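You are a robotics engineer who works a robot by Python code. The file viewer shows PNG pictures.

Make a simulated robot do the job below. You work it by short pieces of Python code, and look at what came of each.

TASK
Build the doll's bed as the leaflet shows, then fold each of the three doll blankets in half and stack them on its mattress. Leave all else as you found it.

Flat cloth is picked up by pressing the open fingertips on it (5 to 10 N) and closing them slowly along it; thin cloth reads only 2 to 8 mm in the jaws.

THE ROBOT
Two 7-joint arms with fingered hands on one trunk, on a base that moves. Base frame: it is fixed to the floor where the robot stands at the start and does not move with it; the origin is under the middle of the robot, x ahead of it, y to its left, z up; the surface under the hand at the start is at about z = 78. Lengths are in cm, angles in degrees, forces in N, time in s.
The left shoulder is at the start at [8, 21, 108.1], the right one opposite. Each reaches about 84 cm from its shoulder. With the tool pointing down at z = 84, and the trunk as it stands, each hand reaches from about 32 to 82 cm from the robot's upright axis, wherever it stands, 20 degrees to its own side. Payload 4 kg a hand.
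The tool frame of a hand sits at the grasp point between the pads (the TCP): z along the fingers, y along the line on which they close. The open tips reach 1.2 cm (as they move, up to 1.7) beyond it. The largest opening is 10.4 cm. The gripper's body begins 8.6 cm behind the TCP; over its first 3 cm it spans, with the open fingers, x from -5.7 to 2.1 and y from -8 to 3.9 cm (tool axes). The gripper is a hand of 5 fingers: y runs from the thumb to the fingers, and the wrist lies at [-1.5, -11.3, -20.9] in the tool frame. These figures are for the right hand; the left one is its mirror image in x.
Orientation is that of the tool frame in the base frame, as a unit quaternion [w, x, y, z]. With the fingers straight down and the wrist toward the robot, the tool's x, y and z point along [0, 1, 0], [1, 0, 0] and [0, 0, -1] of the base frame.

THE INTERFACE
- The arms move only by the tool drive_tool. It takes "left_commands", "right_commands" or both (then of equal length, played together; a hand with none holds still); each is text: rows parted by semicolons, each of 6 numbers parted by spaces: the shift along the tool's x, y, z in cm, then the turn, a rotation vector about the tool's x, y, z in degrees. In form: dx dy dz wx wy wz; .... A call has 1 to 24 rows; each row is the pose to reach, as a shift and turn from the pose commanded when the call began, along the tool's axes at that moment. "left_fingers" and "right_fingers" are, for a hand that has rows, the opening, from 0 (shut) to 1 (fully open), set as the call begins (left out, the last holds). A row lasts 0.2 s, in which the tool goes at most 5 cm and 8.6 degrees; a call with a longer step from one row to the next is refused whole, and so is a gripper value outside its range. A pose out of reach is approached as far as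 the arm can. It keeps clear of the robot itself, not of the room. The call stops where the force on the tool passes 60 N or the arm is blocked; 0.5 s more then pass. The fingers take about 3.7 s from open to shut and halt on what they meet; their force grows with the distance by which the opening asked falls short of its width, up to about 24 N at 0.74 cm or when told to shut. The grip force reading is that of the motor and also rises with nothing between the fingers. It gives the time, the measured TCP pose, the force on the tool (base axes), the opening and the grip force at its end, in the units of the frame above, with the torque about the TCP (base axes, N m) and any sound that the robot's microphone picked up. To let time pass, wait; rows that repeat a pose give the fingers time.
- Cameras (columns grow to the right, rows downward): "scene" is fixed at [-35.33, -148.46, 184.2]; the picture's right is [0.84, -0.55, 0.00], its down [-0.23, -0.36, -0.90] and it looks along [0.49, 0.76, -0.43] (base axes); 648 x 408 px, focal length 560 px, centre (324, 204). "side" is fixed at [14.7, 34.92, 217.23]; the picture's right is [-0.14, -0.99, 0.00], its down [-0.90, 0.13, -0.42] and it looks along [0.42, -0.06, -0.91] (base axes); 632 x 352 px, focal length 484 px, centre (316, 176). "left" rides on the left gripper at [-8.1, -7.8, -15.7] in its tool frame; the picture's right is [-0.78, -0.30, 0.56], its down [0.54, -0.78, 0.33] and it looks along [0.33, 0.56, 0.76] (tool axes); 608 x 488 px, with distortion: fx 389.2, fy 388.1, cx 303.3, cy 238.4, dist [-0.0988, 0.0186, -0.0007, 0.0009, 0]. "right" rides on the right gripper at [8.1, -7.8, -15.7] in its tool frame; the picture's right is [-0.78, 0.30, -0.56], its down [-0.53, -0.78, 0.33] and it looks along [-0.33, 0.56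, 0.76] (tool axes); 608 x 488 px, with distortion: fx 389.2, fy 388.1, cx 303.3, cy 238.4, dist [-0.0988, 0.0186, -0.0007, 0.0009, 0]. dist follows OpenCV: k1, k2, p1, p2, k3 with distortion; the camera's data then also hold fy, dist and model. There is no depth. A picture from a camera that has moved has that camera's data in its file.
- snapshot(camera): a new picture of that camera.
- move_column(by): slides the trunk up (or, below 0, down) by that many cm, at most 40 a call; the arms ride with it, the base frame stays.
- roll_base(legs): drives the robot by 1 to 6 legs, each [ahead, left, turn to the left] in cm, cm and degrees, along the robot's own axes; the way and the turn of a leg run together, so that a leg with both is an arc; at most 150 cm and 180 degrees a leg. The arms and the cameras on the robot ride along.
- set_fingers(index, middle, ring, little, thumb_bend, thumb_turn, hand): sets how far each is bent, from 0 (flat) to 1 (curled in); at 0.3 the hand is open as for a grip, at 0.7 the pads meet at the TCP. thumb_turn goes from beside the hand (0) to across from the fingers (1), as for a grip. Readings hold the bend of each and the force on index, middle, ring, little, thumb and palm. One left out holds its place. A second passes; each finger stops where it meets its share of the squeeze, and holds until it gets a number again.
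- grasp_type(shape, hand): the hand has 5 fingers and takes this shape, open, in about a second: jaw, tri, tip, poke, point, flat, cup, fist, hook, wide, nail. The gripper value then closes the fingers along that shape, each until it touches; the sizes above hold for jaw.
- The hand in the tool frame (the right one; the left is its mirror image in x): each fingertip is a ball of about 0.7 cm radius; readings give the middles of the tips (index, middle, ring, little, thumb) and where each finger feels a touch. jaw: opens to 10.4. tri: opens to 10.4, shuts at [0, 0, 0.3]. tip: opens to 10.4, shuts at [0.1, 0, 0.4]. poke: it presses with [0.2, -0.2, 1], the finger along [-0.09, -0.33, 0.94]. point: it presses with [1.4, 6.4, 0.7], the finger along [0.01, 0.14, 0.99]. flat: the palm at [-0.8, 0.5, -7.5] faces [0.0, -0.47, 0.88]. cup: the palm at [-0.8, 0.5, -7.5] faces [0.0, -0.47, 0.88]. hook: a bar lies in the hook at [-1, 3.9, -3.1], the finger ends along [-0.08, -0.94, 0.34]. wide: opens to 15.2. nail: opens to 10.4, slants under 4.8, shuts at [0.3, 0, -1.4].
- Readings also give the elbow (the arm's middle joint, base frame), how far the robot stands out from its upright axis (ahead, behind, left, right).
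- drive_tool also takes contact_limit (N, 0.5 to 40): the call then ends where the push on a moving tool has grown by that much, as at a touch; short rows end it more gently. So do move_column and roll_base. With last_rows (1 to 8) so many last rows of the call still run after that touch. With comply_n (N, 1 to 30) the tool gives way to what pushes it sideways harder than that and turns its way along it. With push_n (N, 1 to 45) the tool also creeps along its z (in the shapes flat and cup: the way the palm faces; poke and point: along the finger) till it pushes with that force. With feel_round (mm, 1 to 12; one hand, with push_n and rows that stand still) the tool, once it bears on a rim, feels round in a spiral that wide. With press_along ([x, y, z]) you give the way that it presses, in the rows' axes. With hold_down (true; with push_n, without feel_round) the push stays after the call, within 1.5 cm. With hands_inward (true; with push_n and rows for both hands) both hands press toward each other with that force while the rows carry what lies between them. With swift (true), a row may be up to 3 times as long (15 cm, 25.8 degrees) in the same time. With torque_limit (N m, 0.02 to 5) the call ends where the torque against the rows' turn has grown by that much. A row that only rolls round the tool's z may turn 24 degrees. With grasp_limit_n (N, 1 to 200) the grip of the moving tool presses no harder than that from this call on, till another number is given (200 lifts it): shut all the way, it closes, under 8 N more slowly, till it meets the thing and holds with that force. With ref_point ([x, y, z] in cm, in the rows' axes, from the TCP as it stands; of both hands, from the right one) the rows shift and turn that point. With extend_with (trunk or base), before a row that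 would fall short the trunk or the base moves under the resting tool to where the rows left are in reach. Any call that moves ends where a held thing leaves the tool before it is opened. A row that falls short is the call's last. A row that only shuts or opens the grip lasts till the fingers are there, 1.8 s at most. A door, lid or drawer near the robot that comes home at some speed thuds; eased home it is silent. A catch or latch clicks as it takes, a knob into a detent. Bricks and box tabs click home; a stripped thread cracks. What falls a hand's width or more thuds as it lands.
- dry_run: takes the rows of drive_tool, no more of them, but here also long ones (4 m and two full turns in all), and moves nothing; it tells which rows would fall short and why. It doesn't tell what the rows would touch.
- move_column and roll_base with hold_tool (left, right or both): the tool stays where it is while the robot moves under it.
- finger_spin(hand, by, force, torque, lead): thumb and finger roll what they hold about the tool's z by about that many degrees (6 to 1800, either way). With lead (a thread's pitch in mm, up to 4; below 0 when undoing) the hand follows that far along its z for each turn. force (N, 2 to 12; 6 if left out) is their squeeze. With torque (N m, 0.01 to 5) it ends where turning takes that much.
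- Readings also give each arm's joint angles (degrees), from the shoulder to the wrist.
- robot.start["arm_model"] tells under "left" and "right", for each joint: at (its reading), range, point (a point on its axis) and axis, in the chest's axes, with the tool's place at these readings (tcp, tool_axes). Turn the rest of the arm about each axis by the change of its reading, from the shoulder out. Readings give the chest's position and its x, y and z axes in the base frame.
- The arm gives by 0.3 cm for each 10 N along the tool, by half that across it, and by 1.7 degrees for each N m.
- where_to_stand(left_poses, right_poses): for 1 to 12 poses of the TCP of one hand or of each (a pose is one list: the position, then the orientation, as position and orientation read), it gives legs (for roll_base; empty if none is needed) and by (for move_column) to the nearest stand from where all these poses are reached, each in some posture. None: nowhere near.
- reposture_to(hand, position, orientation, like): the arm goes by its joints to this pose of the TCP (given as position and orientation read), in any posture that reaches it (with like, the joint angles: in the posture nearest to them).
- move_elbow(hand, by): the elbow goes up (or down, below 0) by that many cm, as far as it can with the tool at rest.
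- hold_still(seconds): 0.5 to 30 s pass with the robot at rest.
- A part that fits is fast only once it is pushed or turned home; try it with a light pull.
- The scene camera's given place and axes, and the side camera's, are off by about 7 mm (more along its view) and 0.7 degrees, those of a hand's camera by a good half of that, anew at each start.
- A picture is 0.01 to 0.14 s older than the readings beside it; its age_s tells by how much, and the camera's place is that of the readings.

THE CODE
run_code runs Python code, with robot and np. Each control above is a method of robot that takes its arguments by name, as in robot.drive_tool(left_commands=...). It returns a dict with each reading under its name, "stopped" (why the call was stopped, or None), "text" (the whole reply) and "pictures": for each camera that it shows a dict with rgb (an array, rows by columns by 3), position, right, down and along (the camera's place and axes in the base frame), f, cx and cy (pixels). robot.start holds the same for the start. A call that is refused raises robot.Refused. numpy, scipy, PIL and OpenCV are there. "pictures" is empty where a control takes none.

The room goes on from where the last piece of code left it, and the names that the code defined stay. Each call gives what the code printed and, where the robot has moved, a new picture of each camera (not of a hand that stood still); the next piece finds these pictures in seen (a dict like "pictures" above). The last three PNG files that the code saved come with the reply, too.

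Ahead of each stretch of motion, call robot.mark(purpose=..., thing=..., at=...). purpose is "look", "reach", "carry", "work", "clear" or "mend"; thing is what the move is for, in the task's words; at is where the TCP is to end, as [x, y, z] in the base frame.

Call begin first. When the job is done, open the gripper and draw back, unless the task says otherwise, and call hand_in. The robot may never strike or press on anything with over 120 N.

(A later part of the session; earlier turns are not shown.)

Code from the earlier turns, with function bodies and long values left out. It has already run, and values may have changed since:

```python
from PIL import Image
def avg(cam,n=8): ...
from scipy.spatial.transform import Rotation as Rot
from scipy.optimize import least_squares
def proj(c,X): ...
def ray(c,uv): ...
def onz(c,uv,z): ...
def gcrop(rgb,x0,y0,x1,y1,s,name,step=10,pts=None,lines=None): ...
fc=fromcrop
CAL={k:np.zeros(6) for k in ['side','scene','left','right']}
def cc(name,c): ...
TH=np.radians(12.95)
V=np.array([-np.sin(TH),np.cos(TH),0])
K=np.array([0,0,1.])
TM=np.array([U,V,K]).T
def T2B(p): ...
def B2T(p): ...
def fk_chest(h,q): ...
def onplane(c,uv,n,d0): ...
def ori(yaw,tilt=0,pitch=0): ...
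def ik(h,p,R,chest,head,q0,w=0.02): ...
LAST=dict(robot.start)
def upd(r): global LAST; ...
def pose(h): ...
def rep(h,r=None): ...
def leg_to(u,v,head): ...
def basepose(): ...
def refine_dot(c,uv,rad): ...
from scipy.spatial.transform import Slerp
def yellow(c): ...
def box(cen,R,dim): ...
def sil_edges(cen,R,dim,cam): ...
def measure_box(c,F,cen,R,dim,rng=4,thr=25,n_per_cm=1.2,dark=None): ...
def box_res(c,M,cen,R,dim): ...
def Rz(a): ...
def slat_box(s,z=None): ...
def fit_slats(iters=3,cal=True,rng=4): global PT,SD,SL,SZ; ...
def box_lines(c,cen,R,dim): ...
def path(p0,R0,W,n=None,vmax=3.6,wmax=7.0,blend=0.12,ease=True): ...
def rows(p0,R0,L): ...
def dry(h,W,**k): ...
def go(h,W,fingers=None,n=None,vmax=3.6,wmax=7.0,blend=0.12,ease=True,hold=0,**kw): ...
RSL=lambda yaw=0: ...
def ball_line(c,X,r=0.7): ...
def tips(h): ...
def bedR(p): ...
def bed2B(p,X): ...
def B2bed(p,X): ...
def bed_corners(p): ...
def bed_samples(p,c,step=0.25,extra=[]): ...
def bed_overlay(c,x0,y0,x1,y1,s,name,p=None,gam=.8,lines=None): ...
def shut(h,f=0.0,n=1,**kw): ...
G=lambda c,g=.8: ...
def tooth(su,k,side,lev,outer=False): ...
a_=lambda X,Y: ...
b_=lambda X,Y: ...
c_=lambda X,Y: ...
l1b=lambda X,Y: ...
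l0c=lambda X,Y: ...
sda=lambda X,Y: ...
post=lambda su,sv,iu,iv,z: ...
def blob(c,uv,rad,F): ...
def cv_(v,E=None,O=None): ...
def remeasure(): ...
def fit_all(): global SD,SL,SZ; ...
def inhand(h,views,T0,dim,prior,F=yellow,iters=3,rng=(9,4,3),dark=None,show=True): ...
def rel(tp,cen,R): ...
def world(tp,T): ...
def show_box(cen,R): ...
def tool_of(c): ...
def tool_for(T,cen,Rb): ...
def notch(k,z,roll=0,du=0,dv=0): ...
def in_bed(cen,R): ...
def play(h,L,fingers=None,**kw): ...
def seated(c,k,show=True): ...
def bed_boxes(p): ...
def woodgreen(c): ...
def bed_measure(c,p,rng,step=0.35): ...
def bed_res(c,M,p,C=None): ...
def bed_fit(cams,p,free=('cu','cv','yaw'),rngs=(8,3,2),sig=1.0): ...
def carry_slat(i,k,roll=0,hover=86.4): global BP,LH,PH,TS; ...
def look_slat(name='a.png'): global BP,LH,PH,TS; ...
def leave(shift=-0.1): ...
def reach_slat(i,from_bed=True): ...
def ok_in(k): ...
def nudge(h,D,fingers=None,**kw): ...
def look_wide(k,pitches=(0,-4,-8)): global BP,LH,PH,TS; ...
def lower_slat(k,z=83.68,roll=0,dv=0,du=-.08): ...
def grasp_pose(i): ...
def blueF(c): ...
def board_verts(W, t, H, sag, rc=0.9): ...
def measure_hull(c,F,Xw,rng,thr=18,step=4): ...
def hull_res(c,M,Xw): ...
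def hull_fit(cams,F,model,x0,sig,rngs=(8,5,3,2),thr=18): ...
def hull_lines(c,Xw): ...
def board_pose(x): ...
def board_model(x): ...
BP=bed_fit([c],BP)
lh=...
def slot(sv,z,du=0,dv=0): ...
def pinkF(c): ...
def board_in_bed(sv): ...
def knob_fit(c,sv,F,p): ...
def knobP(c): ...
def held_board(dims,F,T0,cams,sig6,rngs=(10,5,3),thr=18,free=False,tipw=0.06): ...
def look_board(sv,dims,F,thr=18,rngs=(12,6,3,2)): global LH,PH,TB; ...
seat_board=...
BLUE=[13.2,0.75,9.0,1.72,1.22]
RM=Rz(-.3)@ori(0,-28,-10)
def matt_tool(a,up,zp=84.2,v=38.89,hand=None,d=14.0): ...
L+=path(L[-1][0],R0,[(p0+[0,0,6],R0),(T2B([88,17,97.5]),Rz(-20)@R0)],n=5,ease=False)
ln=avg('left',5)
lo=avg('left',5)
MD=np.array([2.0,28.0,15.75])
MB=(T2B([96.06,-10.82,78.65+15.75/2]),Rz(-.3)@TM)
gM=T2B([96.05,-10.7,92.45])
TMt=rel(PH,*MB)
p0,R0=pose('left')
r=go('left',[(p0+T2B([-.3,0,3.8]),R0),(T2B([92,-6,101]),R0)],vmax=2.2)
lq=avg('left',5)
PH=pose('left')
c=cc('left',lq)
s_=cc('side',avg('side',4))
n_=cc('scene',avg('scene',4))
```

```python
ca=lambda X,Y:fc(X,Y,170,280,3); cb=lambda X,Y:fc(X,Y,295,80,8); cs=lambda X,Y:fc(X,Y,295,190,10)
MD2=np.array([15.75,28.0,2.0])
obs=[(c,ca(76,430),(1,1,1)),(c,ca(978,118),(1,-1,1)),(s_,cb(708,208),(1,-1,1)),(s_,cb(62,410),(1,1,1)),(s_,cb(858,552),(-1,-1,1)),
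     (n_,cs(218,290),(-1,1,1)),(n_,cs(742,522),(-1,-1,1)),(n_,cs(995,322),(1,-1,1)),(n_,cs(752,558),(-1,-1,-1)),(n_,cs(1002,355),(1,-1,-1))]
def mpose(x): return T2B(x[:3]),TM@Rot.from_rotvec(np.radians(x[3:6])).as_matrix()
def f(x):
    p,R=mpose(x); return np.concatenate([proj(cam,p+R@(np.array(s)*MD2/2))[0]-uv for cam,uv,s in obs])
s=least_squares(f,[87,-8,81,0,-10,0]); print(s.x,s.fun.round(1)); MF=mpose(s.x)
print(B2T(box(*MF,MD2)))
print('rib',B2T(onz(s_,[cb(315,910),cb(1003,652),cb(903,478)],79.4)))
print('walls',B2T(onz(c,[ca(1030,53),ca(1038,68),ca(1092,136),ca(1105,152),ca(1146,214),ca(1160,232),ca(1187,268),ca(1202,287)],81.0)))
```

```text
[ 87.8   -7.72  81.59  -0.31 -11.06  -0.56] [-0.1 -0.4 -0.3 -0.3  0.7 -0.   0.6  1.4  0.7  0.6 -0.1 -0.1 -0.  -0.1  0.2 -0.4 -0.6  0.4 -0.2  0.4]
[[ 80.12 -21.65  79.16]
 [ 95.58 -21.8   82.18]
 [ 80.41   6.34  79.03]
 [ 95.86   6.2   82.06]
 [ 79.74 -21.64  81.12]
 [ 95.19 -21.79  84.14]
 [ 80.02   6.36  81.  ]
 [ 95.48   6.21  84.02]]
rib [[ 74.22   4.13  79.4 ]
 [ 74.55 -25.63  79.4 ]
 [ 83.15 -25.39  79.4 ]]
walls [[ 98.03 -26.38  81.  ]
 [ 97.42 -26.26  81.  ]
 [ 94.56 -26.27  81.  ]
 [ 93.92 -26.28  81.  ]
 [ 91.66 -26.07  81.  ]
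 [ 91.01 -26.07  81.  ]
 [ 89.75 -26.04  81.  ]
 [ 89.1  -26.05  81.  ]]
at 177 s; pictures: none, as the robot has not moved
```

```python
RW=Rz(-.5)@ori(0,0,-11)
robot.mark(purpose='mend',thing='mattress',at=T2B([87.6,-8.1,83]).tolist())
r=go('left',[(T2B([86.8,-8.1,90]),RW)],fingers=1.0,n=8)
r=upd(robot.set_fingers(index=0.04,middle=0.04,ring=0.04,little=0.04,thumb_bend=0.04,thumb_turn=1.0,hand='left')); rep('left')
print(r['left_fingertips'],r['left_bend']); print(B2T(tips('left')))
lr=avg('left',4); n_=cc('scene',avg('scene',5)); s_=cc('side',avg('side',4))
gcrop(G(n_,.7),295,150,420,260,10,'a.png',10,lines=[ball_line(n_,X) for X in tips('left')])
```

```text
left T [86.8  -8.14 90.01] y [0.981, -0.012, 0.195] z [0.194, -0.009, -0.981] F [ 0.1 -1.5 -1.3] open 9.6 grip 0.0 ff [0.0, 0.0, 0.0, 0.0, 0.0, 0.0] q [35.3, 85.3, -79.3, 53.2, 36.7, -72.7, 66.0] stopped None t 179.5
    ["left joints allow a turn about the tool's z of: [90.0, -50.0]"]
left T [86.82 -8.12 90.02] y [0.981, -0.012, 0.192] z [0.192, -0.009, -0.981] F [-0.2 -1.6 -1.8] open 13.22 grip 0.0 ff [0.0, 0.0, 0.0, 0.1, 0.0, 0.0] q [35.4, 85.3, -79.3, 53.2, 36.7, -72.7, 66.0] stopped None t 180.8
[[-0.86, 7.01, -0.15], [1.15, 9.05, -0.79], [2.69, -0.27, -3.64], [3.77, -0.41, -4.64], [-0.16, -7.59, -0.66]] [0.22, 0.11, 0.84, 0.86, 0.05, 0.95]
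[[93.66 -9.06 91.52]
 [95.56 -7.07 92.52]
 [85.89 -5.4  93.52]
 [85.58 -4.31 94.47]
 [79.24 -8.19 89.21]]
at 181 s; pictures: scene, left, side, a.png
```

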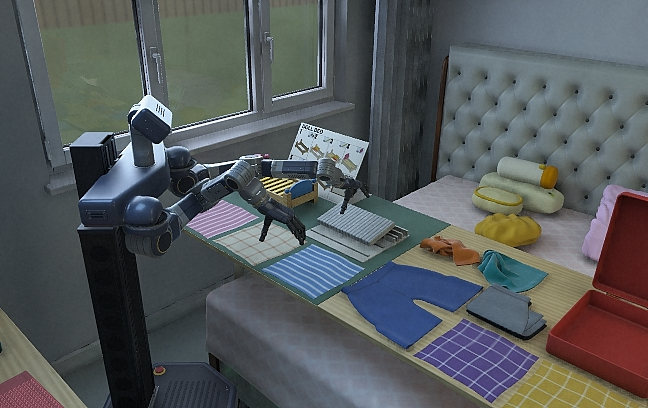

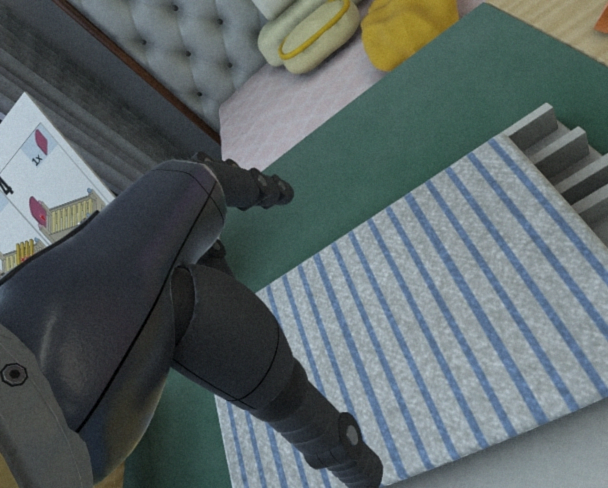

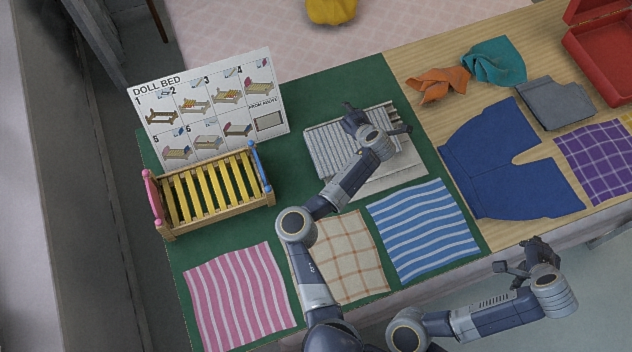

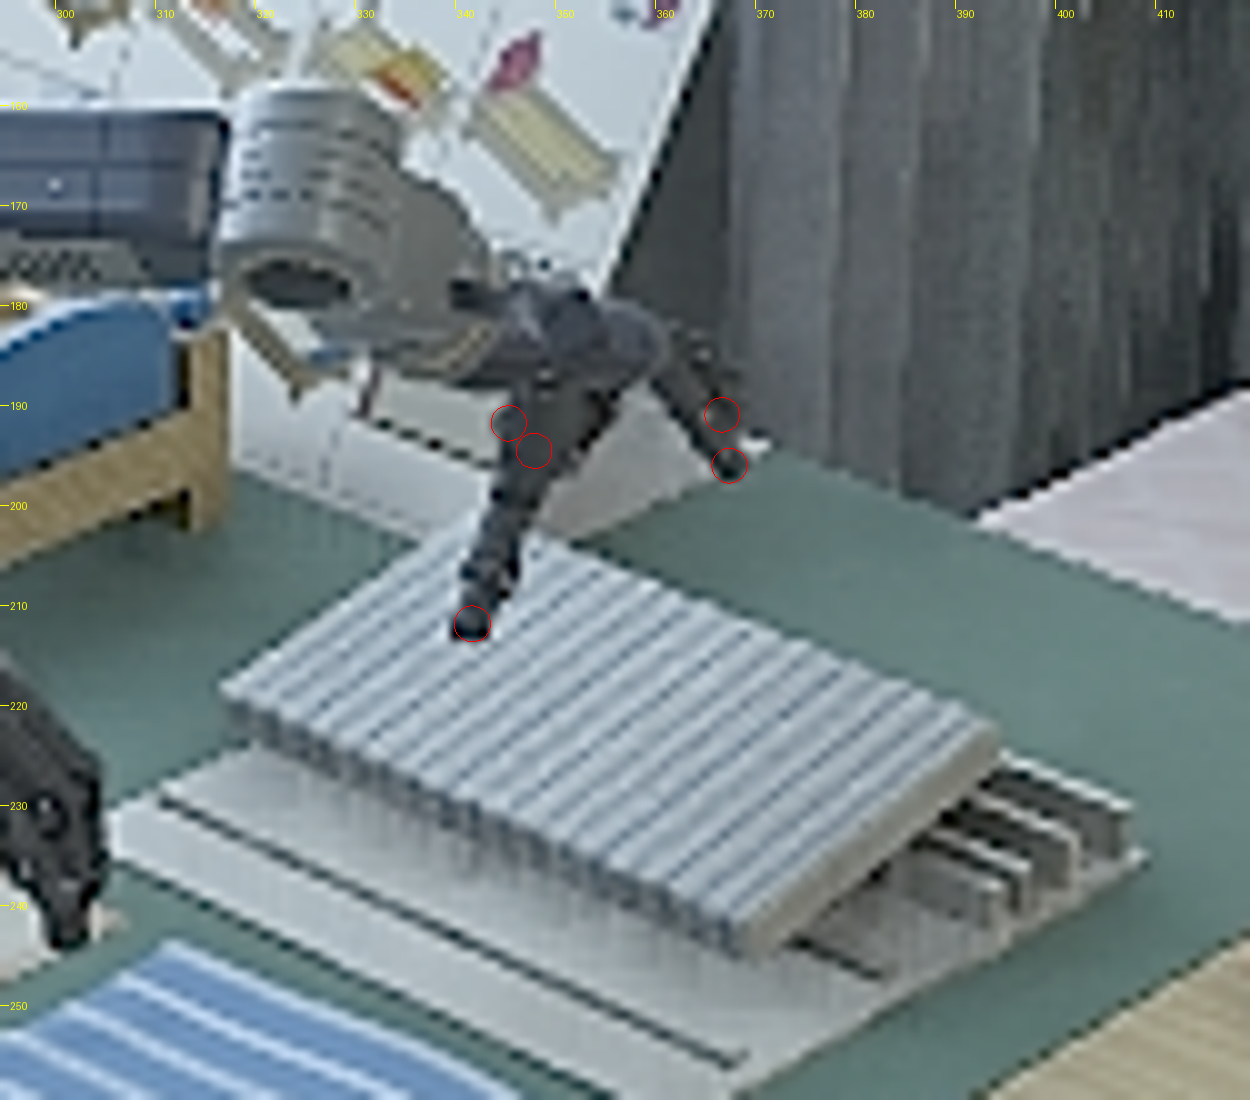

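```python
import inspect
print(MF,MD2)
s_=avg('side',6); c_=avg('scene',6); l_=avg('left',4)
Image.fromarray(s_['rgb']).resize((1264,704),Image.BICUBIC).save('a.png')
Image.fromarray(c_['rgb']).resize((1296,816),Image.BICUBIC).save('b.png')
Image.fromarray(l_['rgb']).resize((1216,976),Image.BICUBIC).save('c.png')
print(CAL.keys())
```

```text
(array([87.3 , 12.15, 81.59]), array([[ 0.96, -0.21, -0.19],
       [ 0.21,  0.98, -0.04],
       [ 0.19, -0.  ,  0.98]])) [15.75 28.    2.  ]
dict_keys(['side', 'scene', 'left', 'right'])
at 181 s; pictures: a.png, b.png, c.png
```

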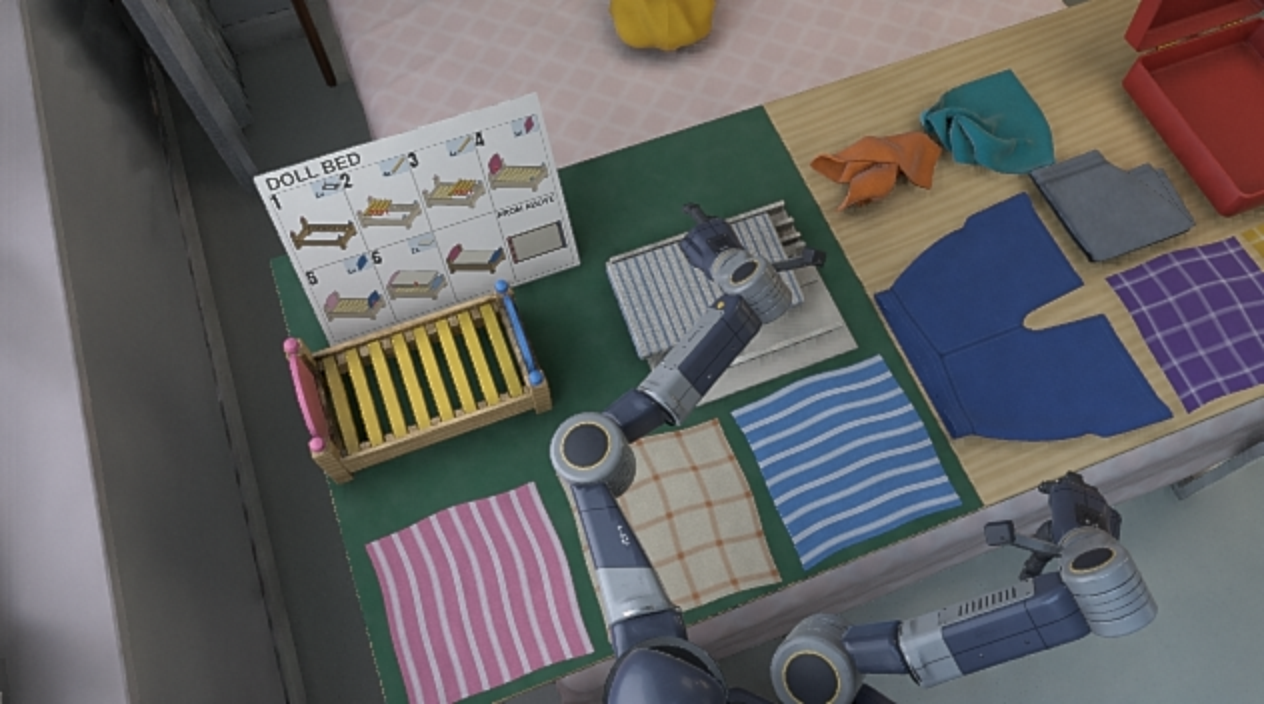

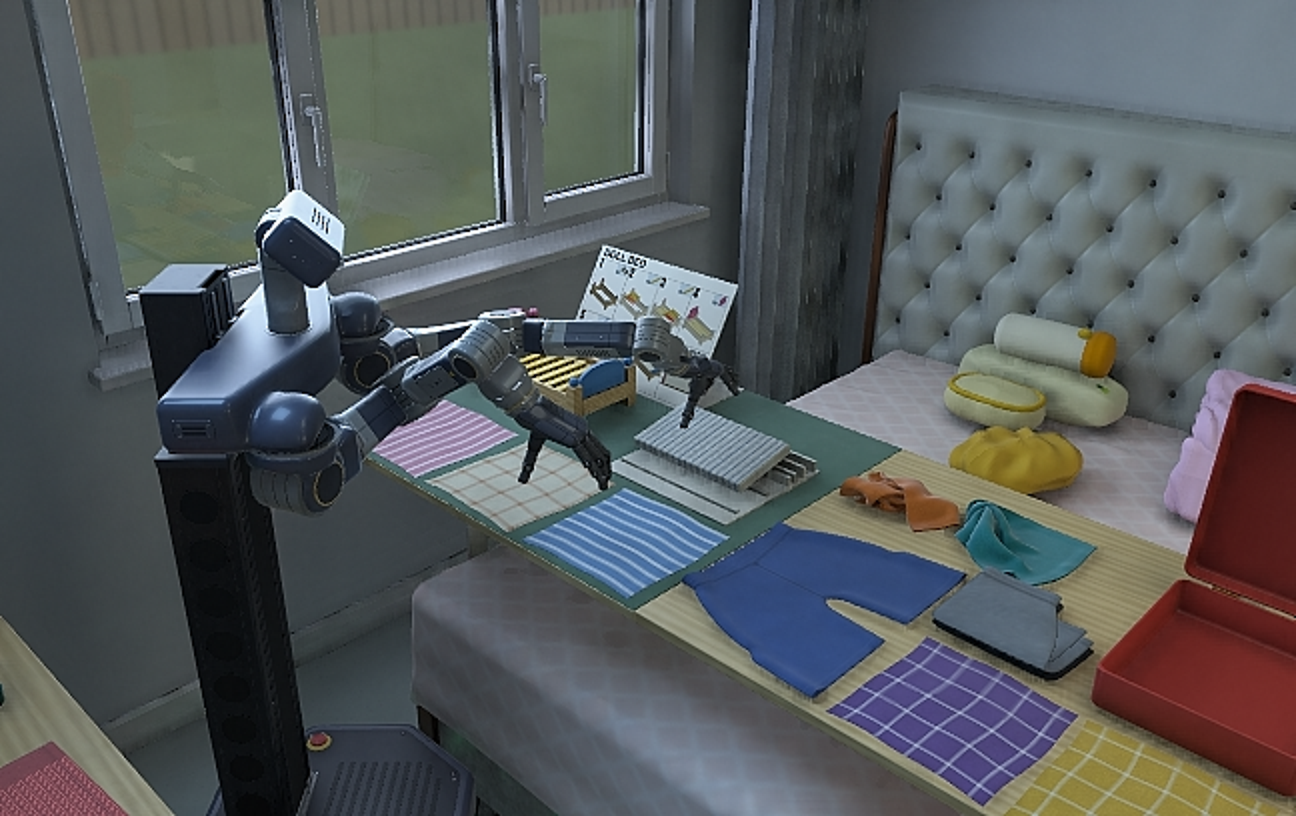

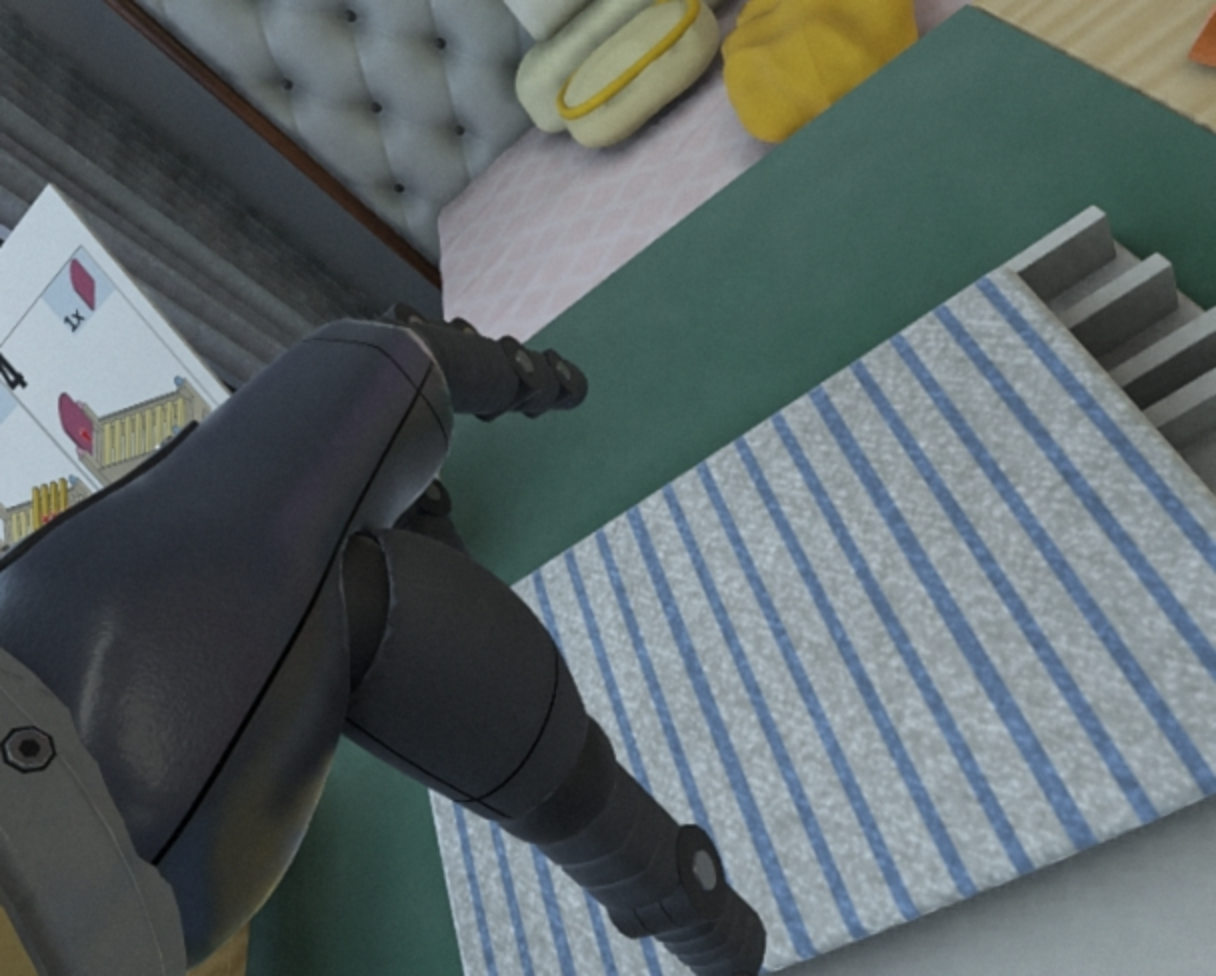

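```python
robot.mark(purpose='mend',thing='mattress',at=list(map(float,T2B([86.8,-8.1,82.5]))))
r=upd(robot.set_fingers(index=0.04,middle=0.04,ring=0.04,little=0.04,thumb_bend=0.0,hand='left'))
print(r['text'][:1500])
print(B2T(tips('left')) if False else [B2T(t) for t in tips('left')])
```

```text
clock: 182.1
left_position: [86.43, 11.54, 90.02]
left_orientation: [0.063, 0.625, 0.775, 0.073]
left_force: [0.3, -1.5, -1.6]
left_mean force: [0.33, -1.65, -1.68]
left_ft_torque: [0.26, -0.23, 0.09]
left_opening: 13.51
left_grip_force: 0.0
left_shape: fingers
left_bend: [0.2, 0.04, 0.72, 0.74, 0.01, 0.95]
left_finger forces: [0.0, 0.1, 0.0, 0.0, 0.0, 0.0]
left_fingertips: [[-0.8, 7.2, -0.33], [1.06, 10.18, -1.36], [2.76, 1.49, -1.72], [3.89, 1.07, -2.93], [-0.19, -7.84, -0.65]]
left_joint angles: [35.4, 85.3, -79.3, 53.2, 36.7, -72.7, 66.0]
left_elbow: [52.8, 33.7, 105.2]
right_position: [36.77, -17.88, 102.87]
right_orientation: [-0.002, 0.874, 0.486, -0.002]
right_force: [1.4, 1.6, 0.9]
right_mean force: [1.41, 1.61, 0.95]
right_ft_torque: [-0.15, 0.35, -0.23]
right_opening: 10.38
right_grip_force: 0.0
right_shape: jaw
right_bend: [0.3, 0.3, 0.3, 0.3, 0.3, 0.97]
right_finger forces: [0.0, 0.0, 0.0, 0.0, 0.1, 0.1]
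right_fingertips: [[0.67, 5.82, 0.26], [-1.12, 5.91, 0.37], [-2.79, 5.91, -0.03], [-4.31, 5.73, -1.95], [-0.04, -5.92, 0.22]]
right_joint angles: [-66.1, 92.7, 53.5, 110.9, -79.7, -96.4, -41.3]
right_elbow: [24.8, 12.5, 108.3]
trunk travel left (down, up): [-45.5, 38.5]
robot x, y, heading: [5.08, 16.39, -32.1]
stands out: [79.0, 27.0, 48.0, 29.0]
chest position: [5.53, 16.4, 108.07]
chest axes: [[0.848, -0.5299, -0.0029], [0.5299, 0.8481, -0.0014], [0.0032, -0.0004, 1.0]]
[array([93.81, -9.  , 91.73]), array([96.56, -7.17, 93.3 ]), array([87.99, -5.37, 91.98]), array([87.36, -4.22, 93.08]), array([79.  , -8.22, 89.16])]
at 182 s; pictures: scene, side
```

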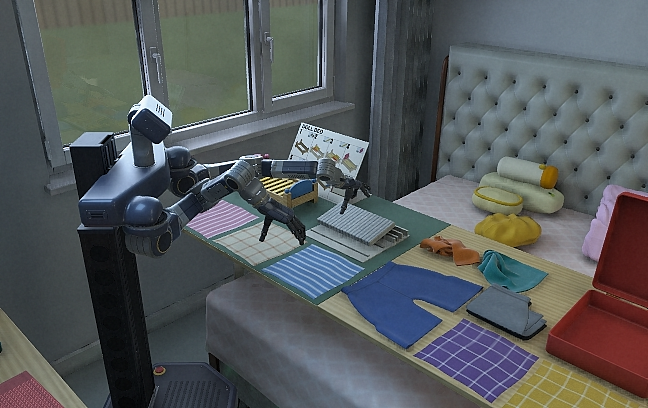

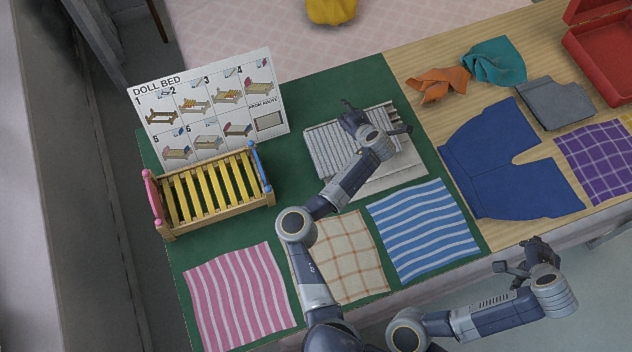

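```python
r=upd(robot.grasp_type(shape='wide',hand='left'))
print(r['left_bend'],r['left_fingertips'],r['left_opening'],r['clock'])
print([B2T(t) for t in tips('left')])
```

```text
[0.14, 0.15, 0.17, 0.08, 0.0, 1.0] [[-0.67, 8.19, -1.49], [1.09, 8.38, -1.36], [2.68, 7.83, -1.3], [4.35, 7.42, -3.3], [-0.07, -8.42, -1.43]] 15.14 183.0
[array([94.56, -8.88, 93.06]), array([94.8 , -7.12, 92.95]), array([94.29, -5.52, 92.78]), array([93.52, -3.83, 94.65]), array([78.28, -8.08, 89.81])]
at 183 s; pictures: scene, left, side
```

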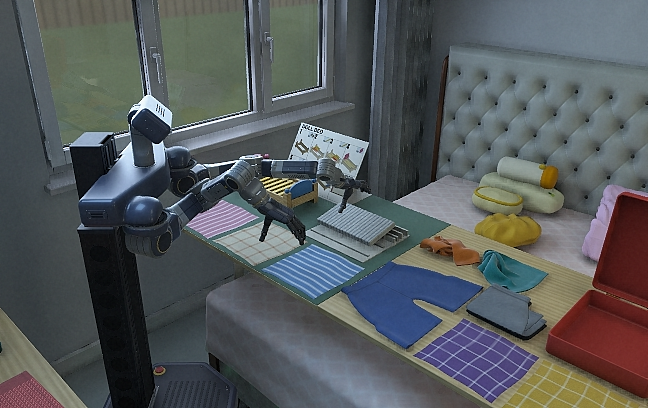

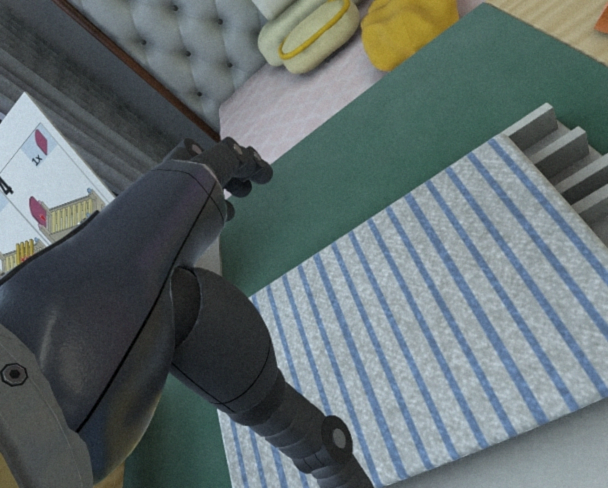

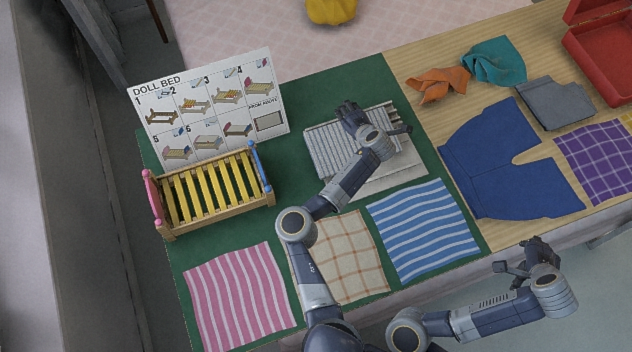

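```python
r=upd(robot.set_fingers(index=0.04,middle=0.04,ring=0.04,hand='left'))
print(r['left_bend'],r['left_fingertips'],r['left_opening'],r['left_finger forces'],r['clock'])
print([B2T(t) for t in tips('left')])
```

```text
[0.06, 0.14, 0.09, 0.0, 0.0, 1.0] [[-1.17, 9.01, -1.81], [1.12, 8.6, -0.68], [3.1, 8.8, -1.61], [4.54, 7.69, -3.69], [0.06, -8.33, -1.54]] 15.89 [0.0, 0.1, 0.1, 0.0, 0.1, 0.0] 184.3
[array([95.3 , -9.38, 93.53]), array([95.14, -7.1 , 92.33]), array([95.19, -5.11, 93.27]), array([93.72, -3.64, 95.09]), array([78.35, -7.95, 89.93])]
at 184 s; pictures: scene, left, side
```

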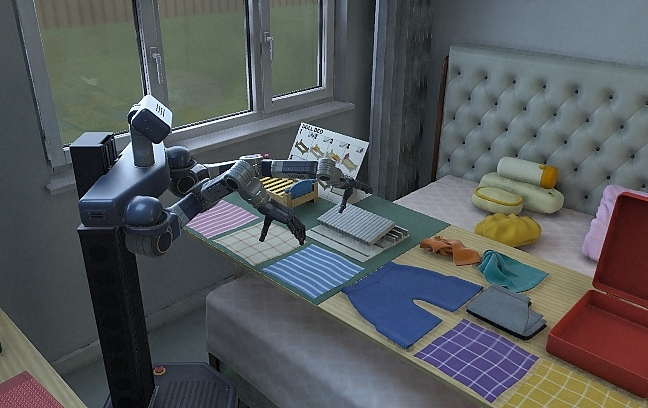

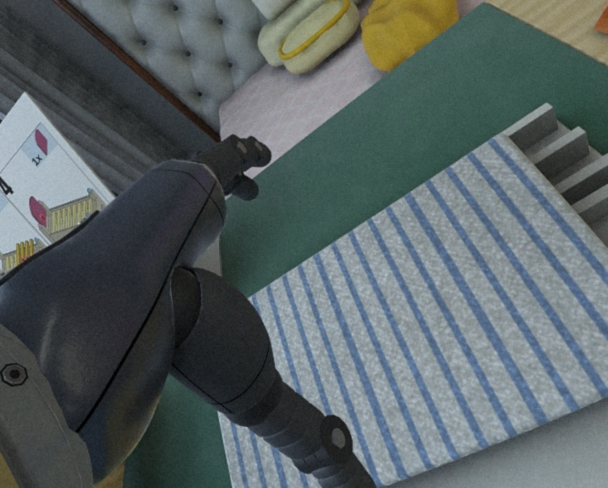

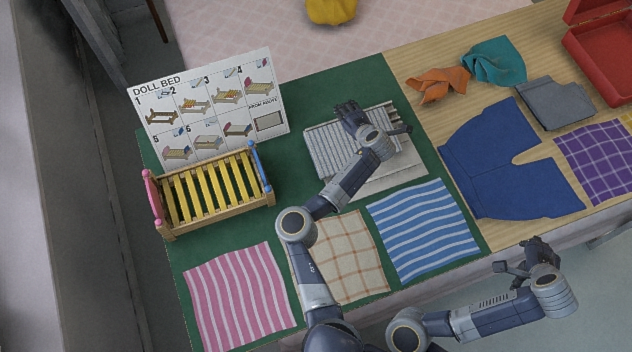

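```python
r=upd(robot.set_fingers(index=0.0,middle=0.0,ring=0.0,hand='left'))
print(r['left_bend'],r['left_fingertips'],r['left_opening'],r['left_finger forces'],r['clock'])
print([B2T(t) for t in tips('left')])
```

```text
[0.0, 0.02, 0.0, 0.0, 0.0, 1.0] [[-1.21, 9.61, -2.34], [1.11, 10.28, -1.55], [3.21, 9.66, -2.17], [4.54, 7.69, -3.69], [0.06, -8.33, -1.54]] 16.47 [0.1, 0.0, 0.1, 0.0, 0.0, 0.1] 185.6
[array([95.78, -9.42, 94.17]), array([96.62, -7.12, 93.51]), array([95.92, -5.01, 93.98]), array([93.72, -3.64, 95.09]), array([78.35, -7.95, 89.93])]
at 186 s; pictures: scene, left, side
```

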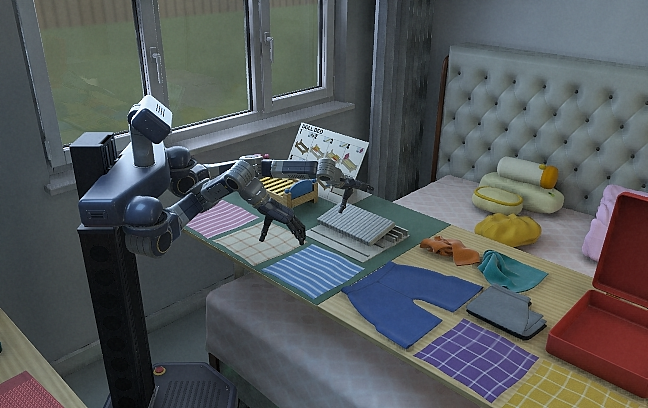

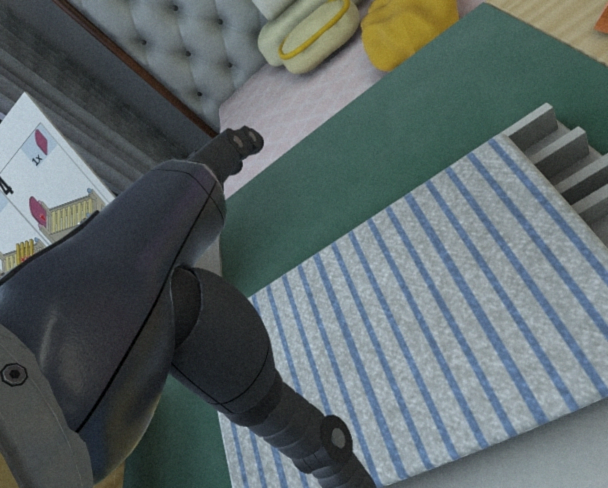

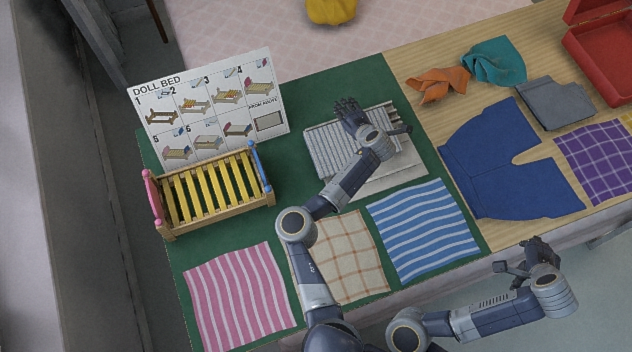

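```python
l_=avg('left',6); cl=cc('left',l_)
p,R=pose('left')
tp=proj(cl,tips('left')); print(tp)
gcrop(G(l_,1.8) if False else np.clip(255*(l_['rgb']/255.)**0.55,0,255).astype(np.uint8),150,100,310,240,6,'a.png',10,pts=tp)
gcrop(np.clip(255*(l_['rgb']/255.)**0.55,0,255).astype(np.uint8),150,250,420,488,4,'b.png',10,pts=tp)
c_=avg('scene',10); cs=cc('scene',c_)
gcrop(np.clip(255*(c_['rgb']/255.)**0.7,0,255).astype(np.uint8),305,160,415,260,9,'c.png',10,pts=proj(cs,tips('left')))
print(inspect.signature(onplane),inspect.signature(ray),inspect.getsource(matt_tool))
```

```text
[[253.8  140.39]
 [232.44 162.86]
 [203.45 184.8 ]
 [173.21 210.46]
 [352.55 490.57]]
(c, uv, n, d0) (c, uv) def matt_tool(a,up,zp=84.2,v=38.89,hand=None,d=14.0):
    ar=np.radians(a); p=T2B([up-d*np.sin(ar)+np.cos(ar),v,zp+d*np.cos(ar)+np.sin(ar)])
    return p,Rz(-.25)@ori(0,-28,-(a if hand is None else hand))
at 186 s; pictures: a.png, b.png, c.png
```

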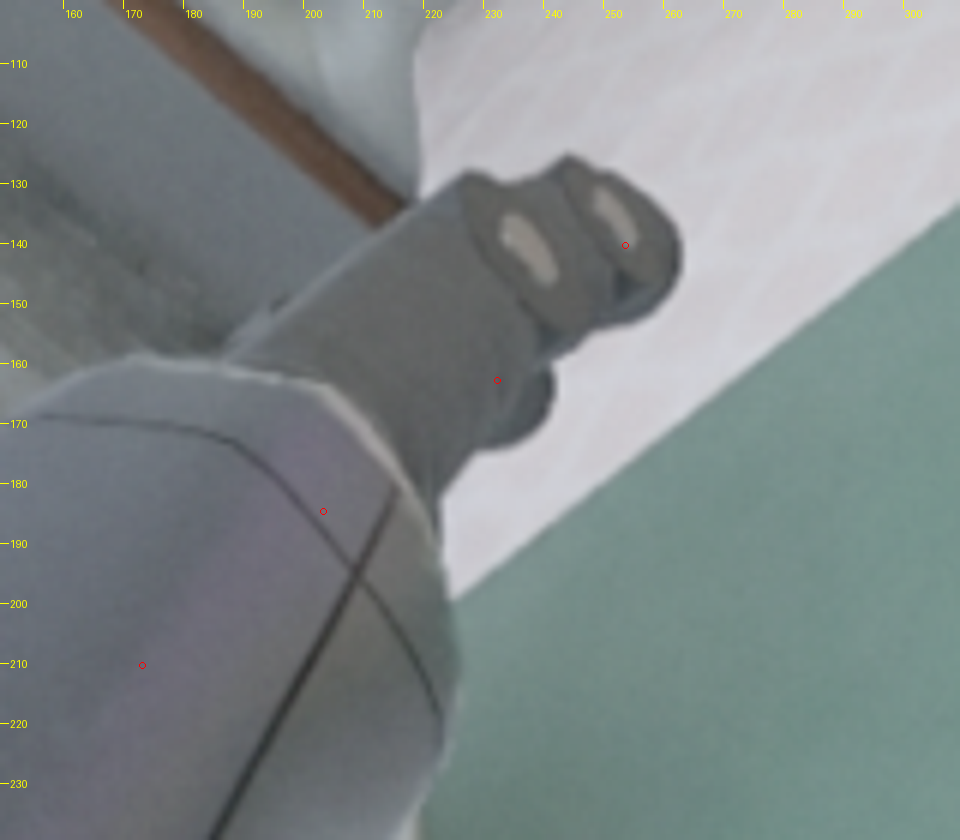

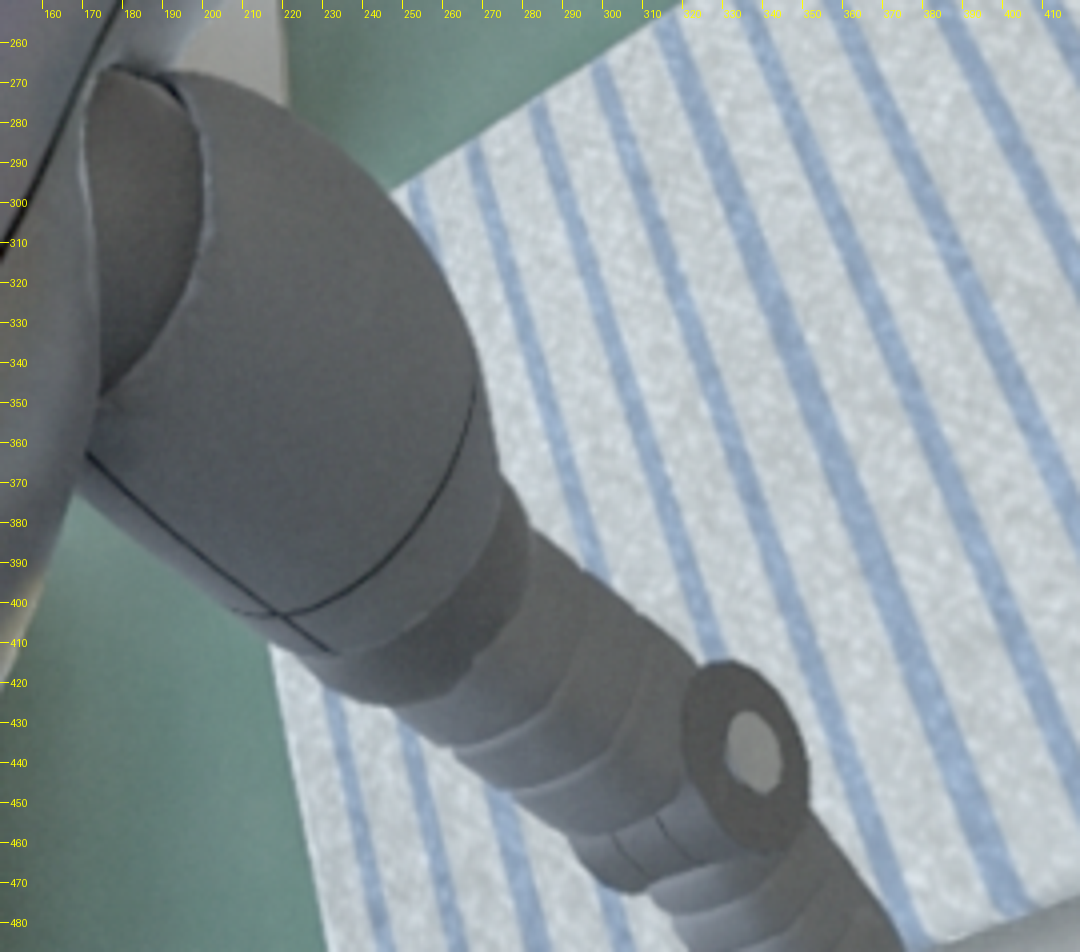

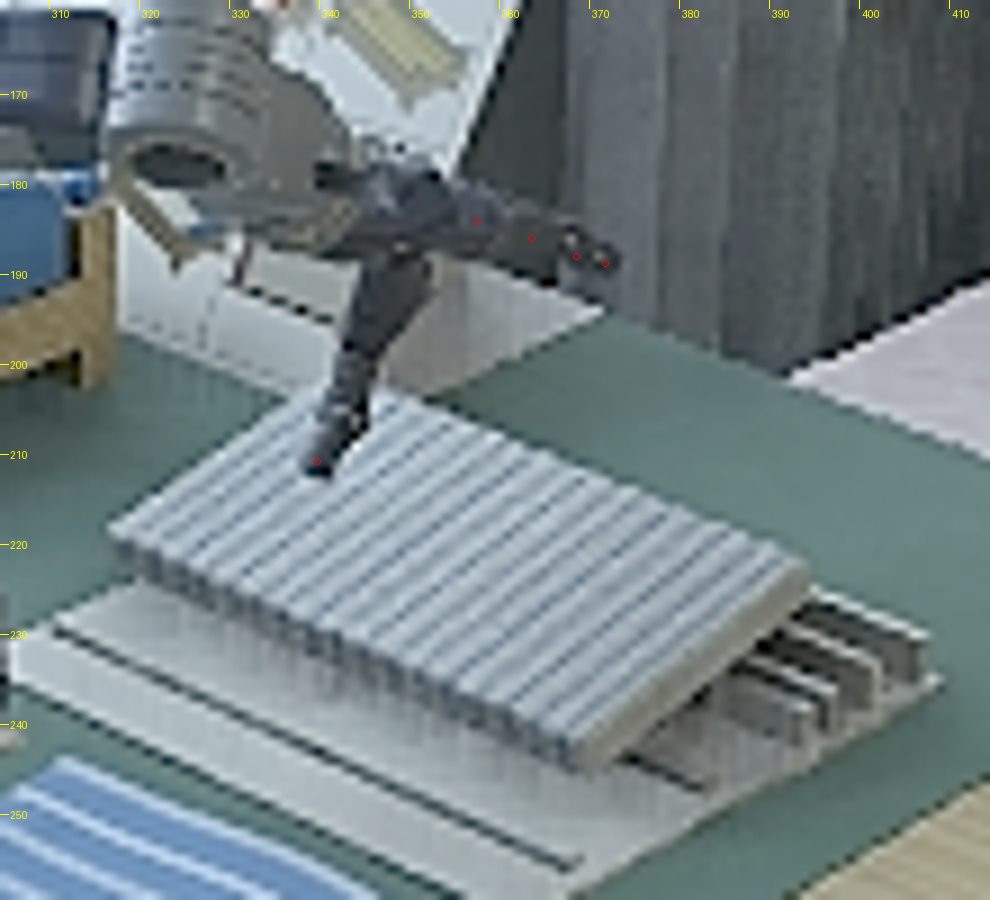

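```python
def Rv(a): return Rot.from_rotvec(V*np.radians(a)).as_matrix()
JT={'right':np.array([[0.67,5.82,0.26],[-1.12,5.91,0.37],[-2.79,5.91,-0.03],[-4.31,5.73,-1.95],[-0.04,-5.92,0.22]])}
JT['left']=JT['right']*[-1,1,1]
def endhold(h,cen,Rm,gap=0.0,s=2.7,lean=14,pit=37,dy=2.0,up=0.0):
    sg=1 if h=='left' else -1
    Rrel=Rz(-sg*dy)@Rv(-lean)@ori(sg*90,0,pit)     # for a level mattress square to the table
    R=Rm@TM.T@Rrel
    tip=cen+Rm@np.array([-MD2[0]/2+s,sg*(14+0.7+gap),up])
    return tip-R@JT[h][1],R
for h in ('left','right'):
    for dy in (-3,0,3):
        p,R=endhold(h,*MF,dy=dy); t=(p+JT[h]@R.T-MF[0])@MF[1]; print(h,dy,t[:4].round(2).tolist())
def chest_at(u,v,head,z=108.07):
    return T2B([u+0.4*np.cos(np.radians(head)),v+0.4*np.sin(np.radians(head)),z]),head+np.degrees(TH)
PL=(T2B([80.6,38.89,86.4]),Rz(-.25)@TM)
for nm,M,st in (('pick',MF,(8.3,-7.7,0)),('place',PL,(8.3,32,0))):
  for h in ('left','right'):
    p,R=endhold(h,*M); ch,hd=chest_at(*st)
    for q0 in ([30,85,-70,55,50,-70,120],[10,80,0,50,0,-90,90],[-30,90,60,55,-60,-80,40]):
        q,e=ik(h,p,R,ch,hd,np.array(q0,float)); a,b,el=fk_chest(h,q)
        print(nm,h,q.round(0),round(e,2))
```

```text
left -3 [[-3.47, 14.78, 0.57], [-5.18, 14.7, -0.0], [-6.88, 14.85, -0.09], [-8.81, 15.76, 1.13]]
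left 0 [[-3.47, 14.69, 0.57], [-5.18, 14.7, -0.0], [-6.87, 14.94, -0.09], [-8.74, 15.95, 1.13]]
left 3 [[-3.48, 14.61, 0.57], [-5.18, 14.7, -0.0], [-6.86, 15.03, -0.09], [-8.67, 16.14, 1.13]]
right -3 [[-3.47, -14.78, 0.57], [-5.18, -14.7, 0.0], [-6.88, -14.85, -0.09], [-8.81, -15.76, 1.13]]
right 0 [[-3.47, -14.69, 0.57], [-5.18, -14.7, 0.0], [-6.87, -14.94, -0.09], [-8.74, -15.95, 1.13]]
right 3 [[-3.48, -14.61, 0.57], [-5.18, -14.7, 0.0], [-6.86, -15.03, -0.09], [-8.67, -16.14, 1.13]]
pick left [ 12.  79. -69.  41.  57. -72. 114.] 0.0
pick left [ -6.  67.  -3.  41.   1. -82.  95.] 0.0
pick left [-26.  79.  68.  41. -60. -71.  75.] 0.0
pick right [ 12.  79. -70.  41.  56. -73. 117.] 0.0
pick right [ -6.  66.  -4.  41.  -0. -83.  97.] 0.0
pick right [-27.  79.  68.  41. -61. -71.  77.] 0.0
place left [ 24.  85. -67.  52.  66. -92. 111.] 0.0
place left [   1.   69.   -2.   52.    3. -107.   89.] 0.0
place left [-24.  85.  68.  52. -66. -92.  64.] 0.0
place right [  5.  86. -67.  45.  63. -92. 124.] 0.0
place right [ -14.   73.   -4.   45.    0. -104.  104.] 0.0
place right [-35.  85.  65.  45. -67. -90.  83.] 0.0
at 186 s; pictures: none, as the robot has not moved
```

```python
EH=dict(dy=-3,up=-0.15)
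HV={}
for h in ('left','right'):
    p,R=endhold(h,*MF,gap=1.6,**EH); HV[h]=(p+K*(7 if h=='left' else 10),R); print(h,B2T(HV[h][0]))
p0,R0=pose('left')
W=[(p0+T2B([-2,5,4]),Slerp([0,1],Rot.from_matrix([R0,HV['left'][1]]))(0.4).as_matrix()),HV['left']]
L=path(p0,R0,W,wmax=7.5); print(len(L))
r=robot.dry_run(left_commands=rows(p0,R0,L)); print(r['text'][:700])
print(min((p+JT['left']@R.T)[:,2].min() for p,R in L))
ch,hd=chest_at(8.62,14.82,-45); print(ik('left',*HV['left'],ch,hd,np.array([35,85,-79,60,50,-80,130.])))
# right arm joint path
ch,hd=chest_at(8.3,-7.7,0); q1,e=ik('right',*HV['right'],ch,hd,np.array([12,85,-70,45,60,-80,115.])); print(q1,e)
q0=np.array(LAST['right_joint angles']); Rc=Rot.from_rotvec(K*np.radians(hd)).as_matrix()
for t in np.linspace(0,1,9):
    a,b,J=fk_chest('right',q0+(q1-q0)*t); print(round(t,2),'tcp',B2T(ch+Rc@a),'elbow',B2T(ch+Rc@J[3][0]),'wrist',B2T(ch+Rc@J[5][0]))
```

```text
left [82.49  4.16 91.41]
right [ 82.24 -19.47  94.51]
15
every row is in reach
left fingertips at the last pose, as now bent (base frame): [[79.6, 32.0, 88.4], [78.0, 31.6, 86.4], [75.9, 30.9, 86.3], [73.9, 29.6, 87.8], [78.4, 16.3, 97.1]]
86.95632703272818
(array([ 59.07,  81.58, -70.61,  75.16,  55.4 , -92.41, 146.76]), np.float64(0.0006059508802821454))
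[ 11.64  89.91 -67.76  39.67  60.59 -81.93 118.82] 0.0001758002236515704
0.0 tcp [ 53.16 -20.34 103.07] elbow [ 27.17  -0.77 108.35] wrist [ 41.81 -21.87 123.99]
0.12 tcp [ 60.5  -18.05 115.4 ] elbow [ 32.08  -3.17 107.8 ] wrist [ 41.93 -20.73 130.13]
0.25 tcp [ 63.57 -13.39 125.82] elbow [ 36.53  -6.48 107.35] wrist [ 41.88 -17.91 134.64]
0.38 tcp [ 64.93  -6.82 130.88] elbow [ 40.33 -10.59 107.02] wrist [ 42.93 -13.87 136.8 ]
0.5 tcp [ 67.01  -0.74 129.51] elbow [ 43.31 -15.35 106.84] wrist [ 46.03  -9.84 136.27]
0.62 tcp [ 70.69   2.05 122.91] elbow [ 45.35 -20.56 106.78] wrist [ 51.36  -7.44 133.16]
0.75 tcp [ 75.36  -0.17 113.47] elbow [ 46.38 -26.01 106.86] wrist [ 58.25  -8.23 128.  ]
0.88 tcp [ 79.67  -7.6  103.47] elbow [ 46.41 -31.48 107.04] wrist [ 65.29 -13.2  121.66]
1.0 tcp [ 82.24 -19.47  94.51] elbow [ 45.48 -36.75 107.31] wrist [ 70.71 -22.4  115.18]
at 186 s; pictures: scene, side
```

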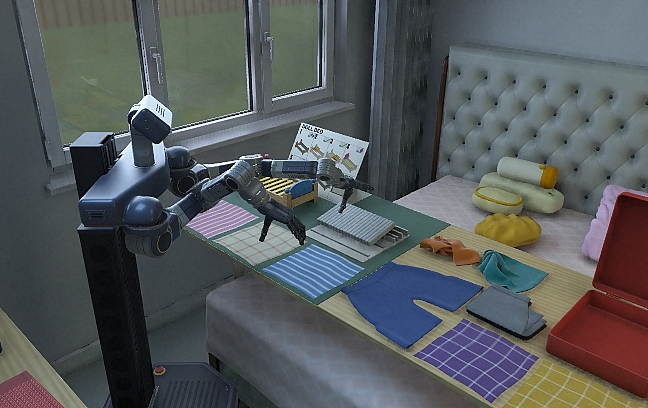

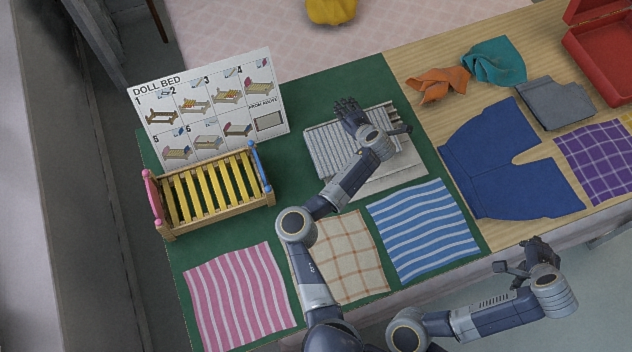

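```python
robot.mark(purpose='mend',thing='mattress',at=[float(x) for x in HV['left'][0]])
r=upd(robot.grasp_type(shape='jaw',hand='left'))
p0,R0=pose('left'); r=play('left',path(p0,R0,W,wmax=7.5),fingers=1.0,grasp_limit_n=200)
# legs
l1=leg_to(7.0,3.5,-22.5)
keep=LAST['robot x, y, heading']; m=T2B([7.0,3.5,0]); LAST['robot x, y, heading']=[m[0],m[1],-22.5+np.degrees(TH)]
l2=leg_to(8.3,-7.7,0); LAST['robot x, y, heading']=keep
print(l1,l2)
r=upd(robot.roll_base(legs=[l1,l2],hold_tool='left')); print(basepose(),r['stopped']); rep('left'); rep('right')
print([l for l in r['text'].split('\n') if not l.startswith(('left_','right_'))])
```

```text
left T [82.48  4.16 91.45] y [0.22, 0.804, -0.552] z [0.366, -0.592, -0.718] F [-1.7 -0.7 -2.1] open 9.71 grip 0.0 ff [0.0, 0.0, 0.0, 0.0, 0.0, 0.1] q [53.3, 71.8, -54.5, 76.0, 39.4, -101.7, 139.9] stopped None t 190.0
[4.98, -10.39, 22.55] [3.48, -10.8, 22.5]
(array([ 8.35, -7.35]), np.float64(-0.049999999999998934)) None
left T [82.41  4.24 91.47] y [0.215, 0.804, -0.555] z [0.362, -0.593, -0.719] F [ 0.5  0.3 -0.5] open 9.71 grip 0.1 ff [0.0, 0.0, 0.0, 0.0, 0.0, 0.0] q [10.8, 83.0, -56.3, 41.3, 48.5, -83.1, 116.0] stopped None t 197.2
right T [ 53.42 -20.03 102.87] y [1.0, 0.002, -0.006] z [-0.006, -0.002, -1.0] F [-0.9  1.5  1.1] open 10.38 grip 0.1 ff [0.0, 0.0, 0.0, 0.0, 0.0, 0.0] q [-66.1, 92.8, 53.4, 110.9, -79.8, -96.4, -41.2] stopped None t 197.2
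['clock: 197.2', 'trunk travel left (down, up): [-45.5, 38.5]', 'robot x, y, heading: [9.78, -5.29, 12.9]', 'stands out: [77.0, 27.0, 36.0, 29.0]', 'chest position: [10.25, -5.41, 108.01]', 'chest axes: [[0.9745, 0.2245, -0.0031], [-0.2245, 0.9745, -0.0011], [0.0028, 0.0018, 1.0]]']
at 197 s; pictures: scene, right, left, side
```

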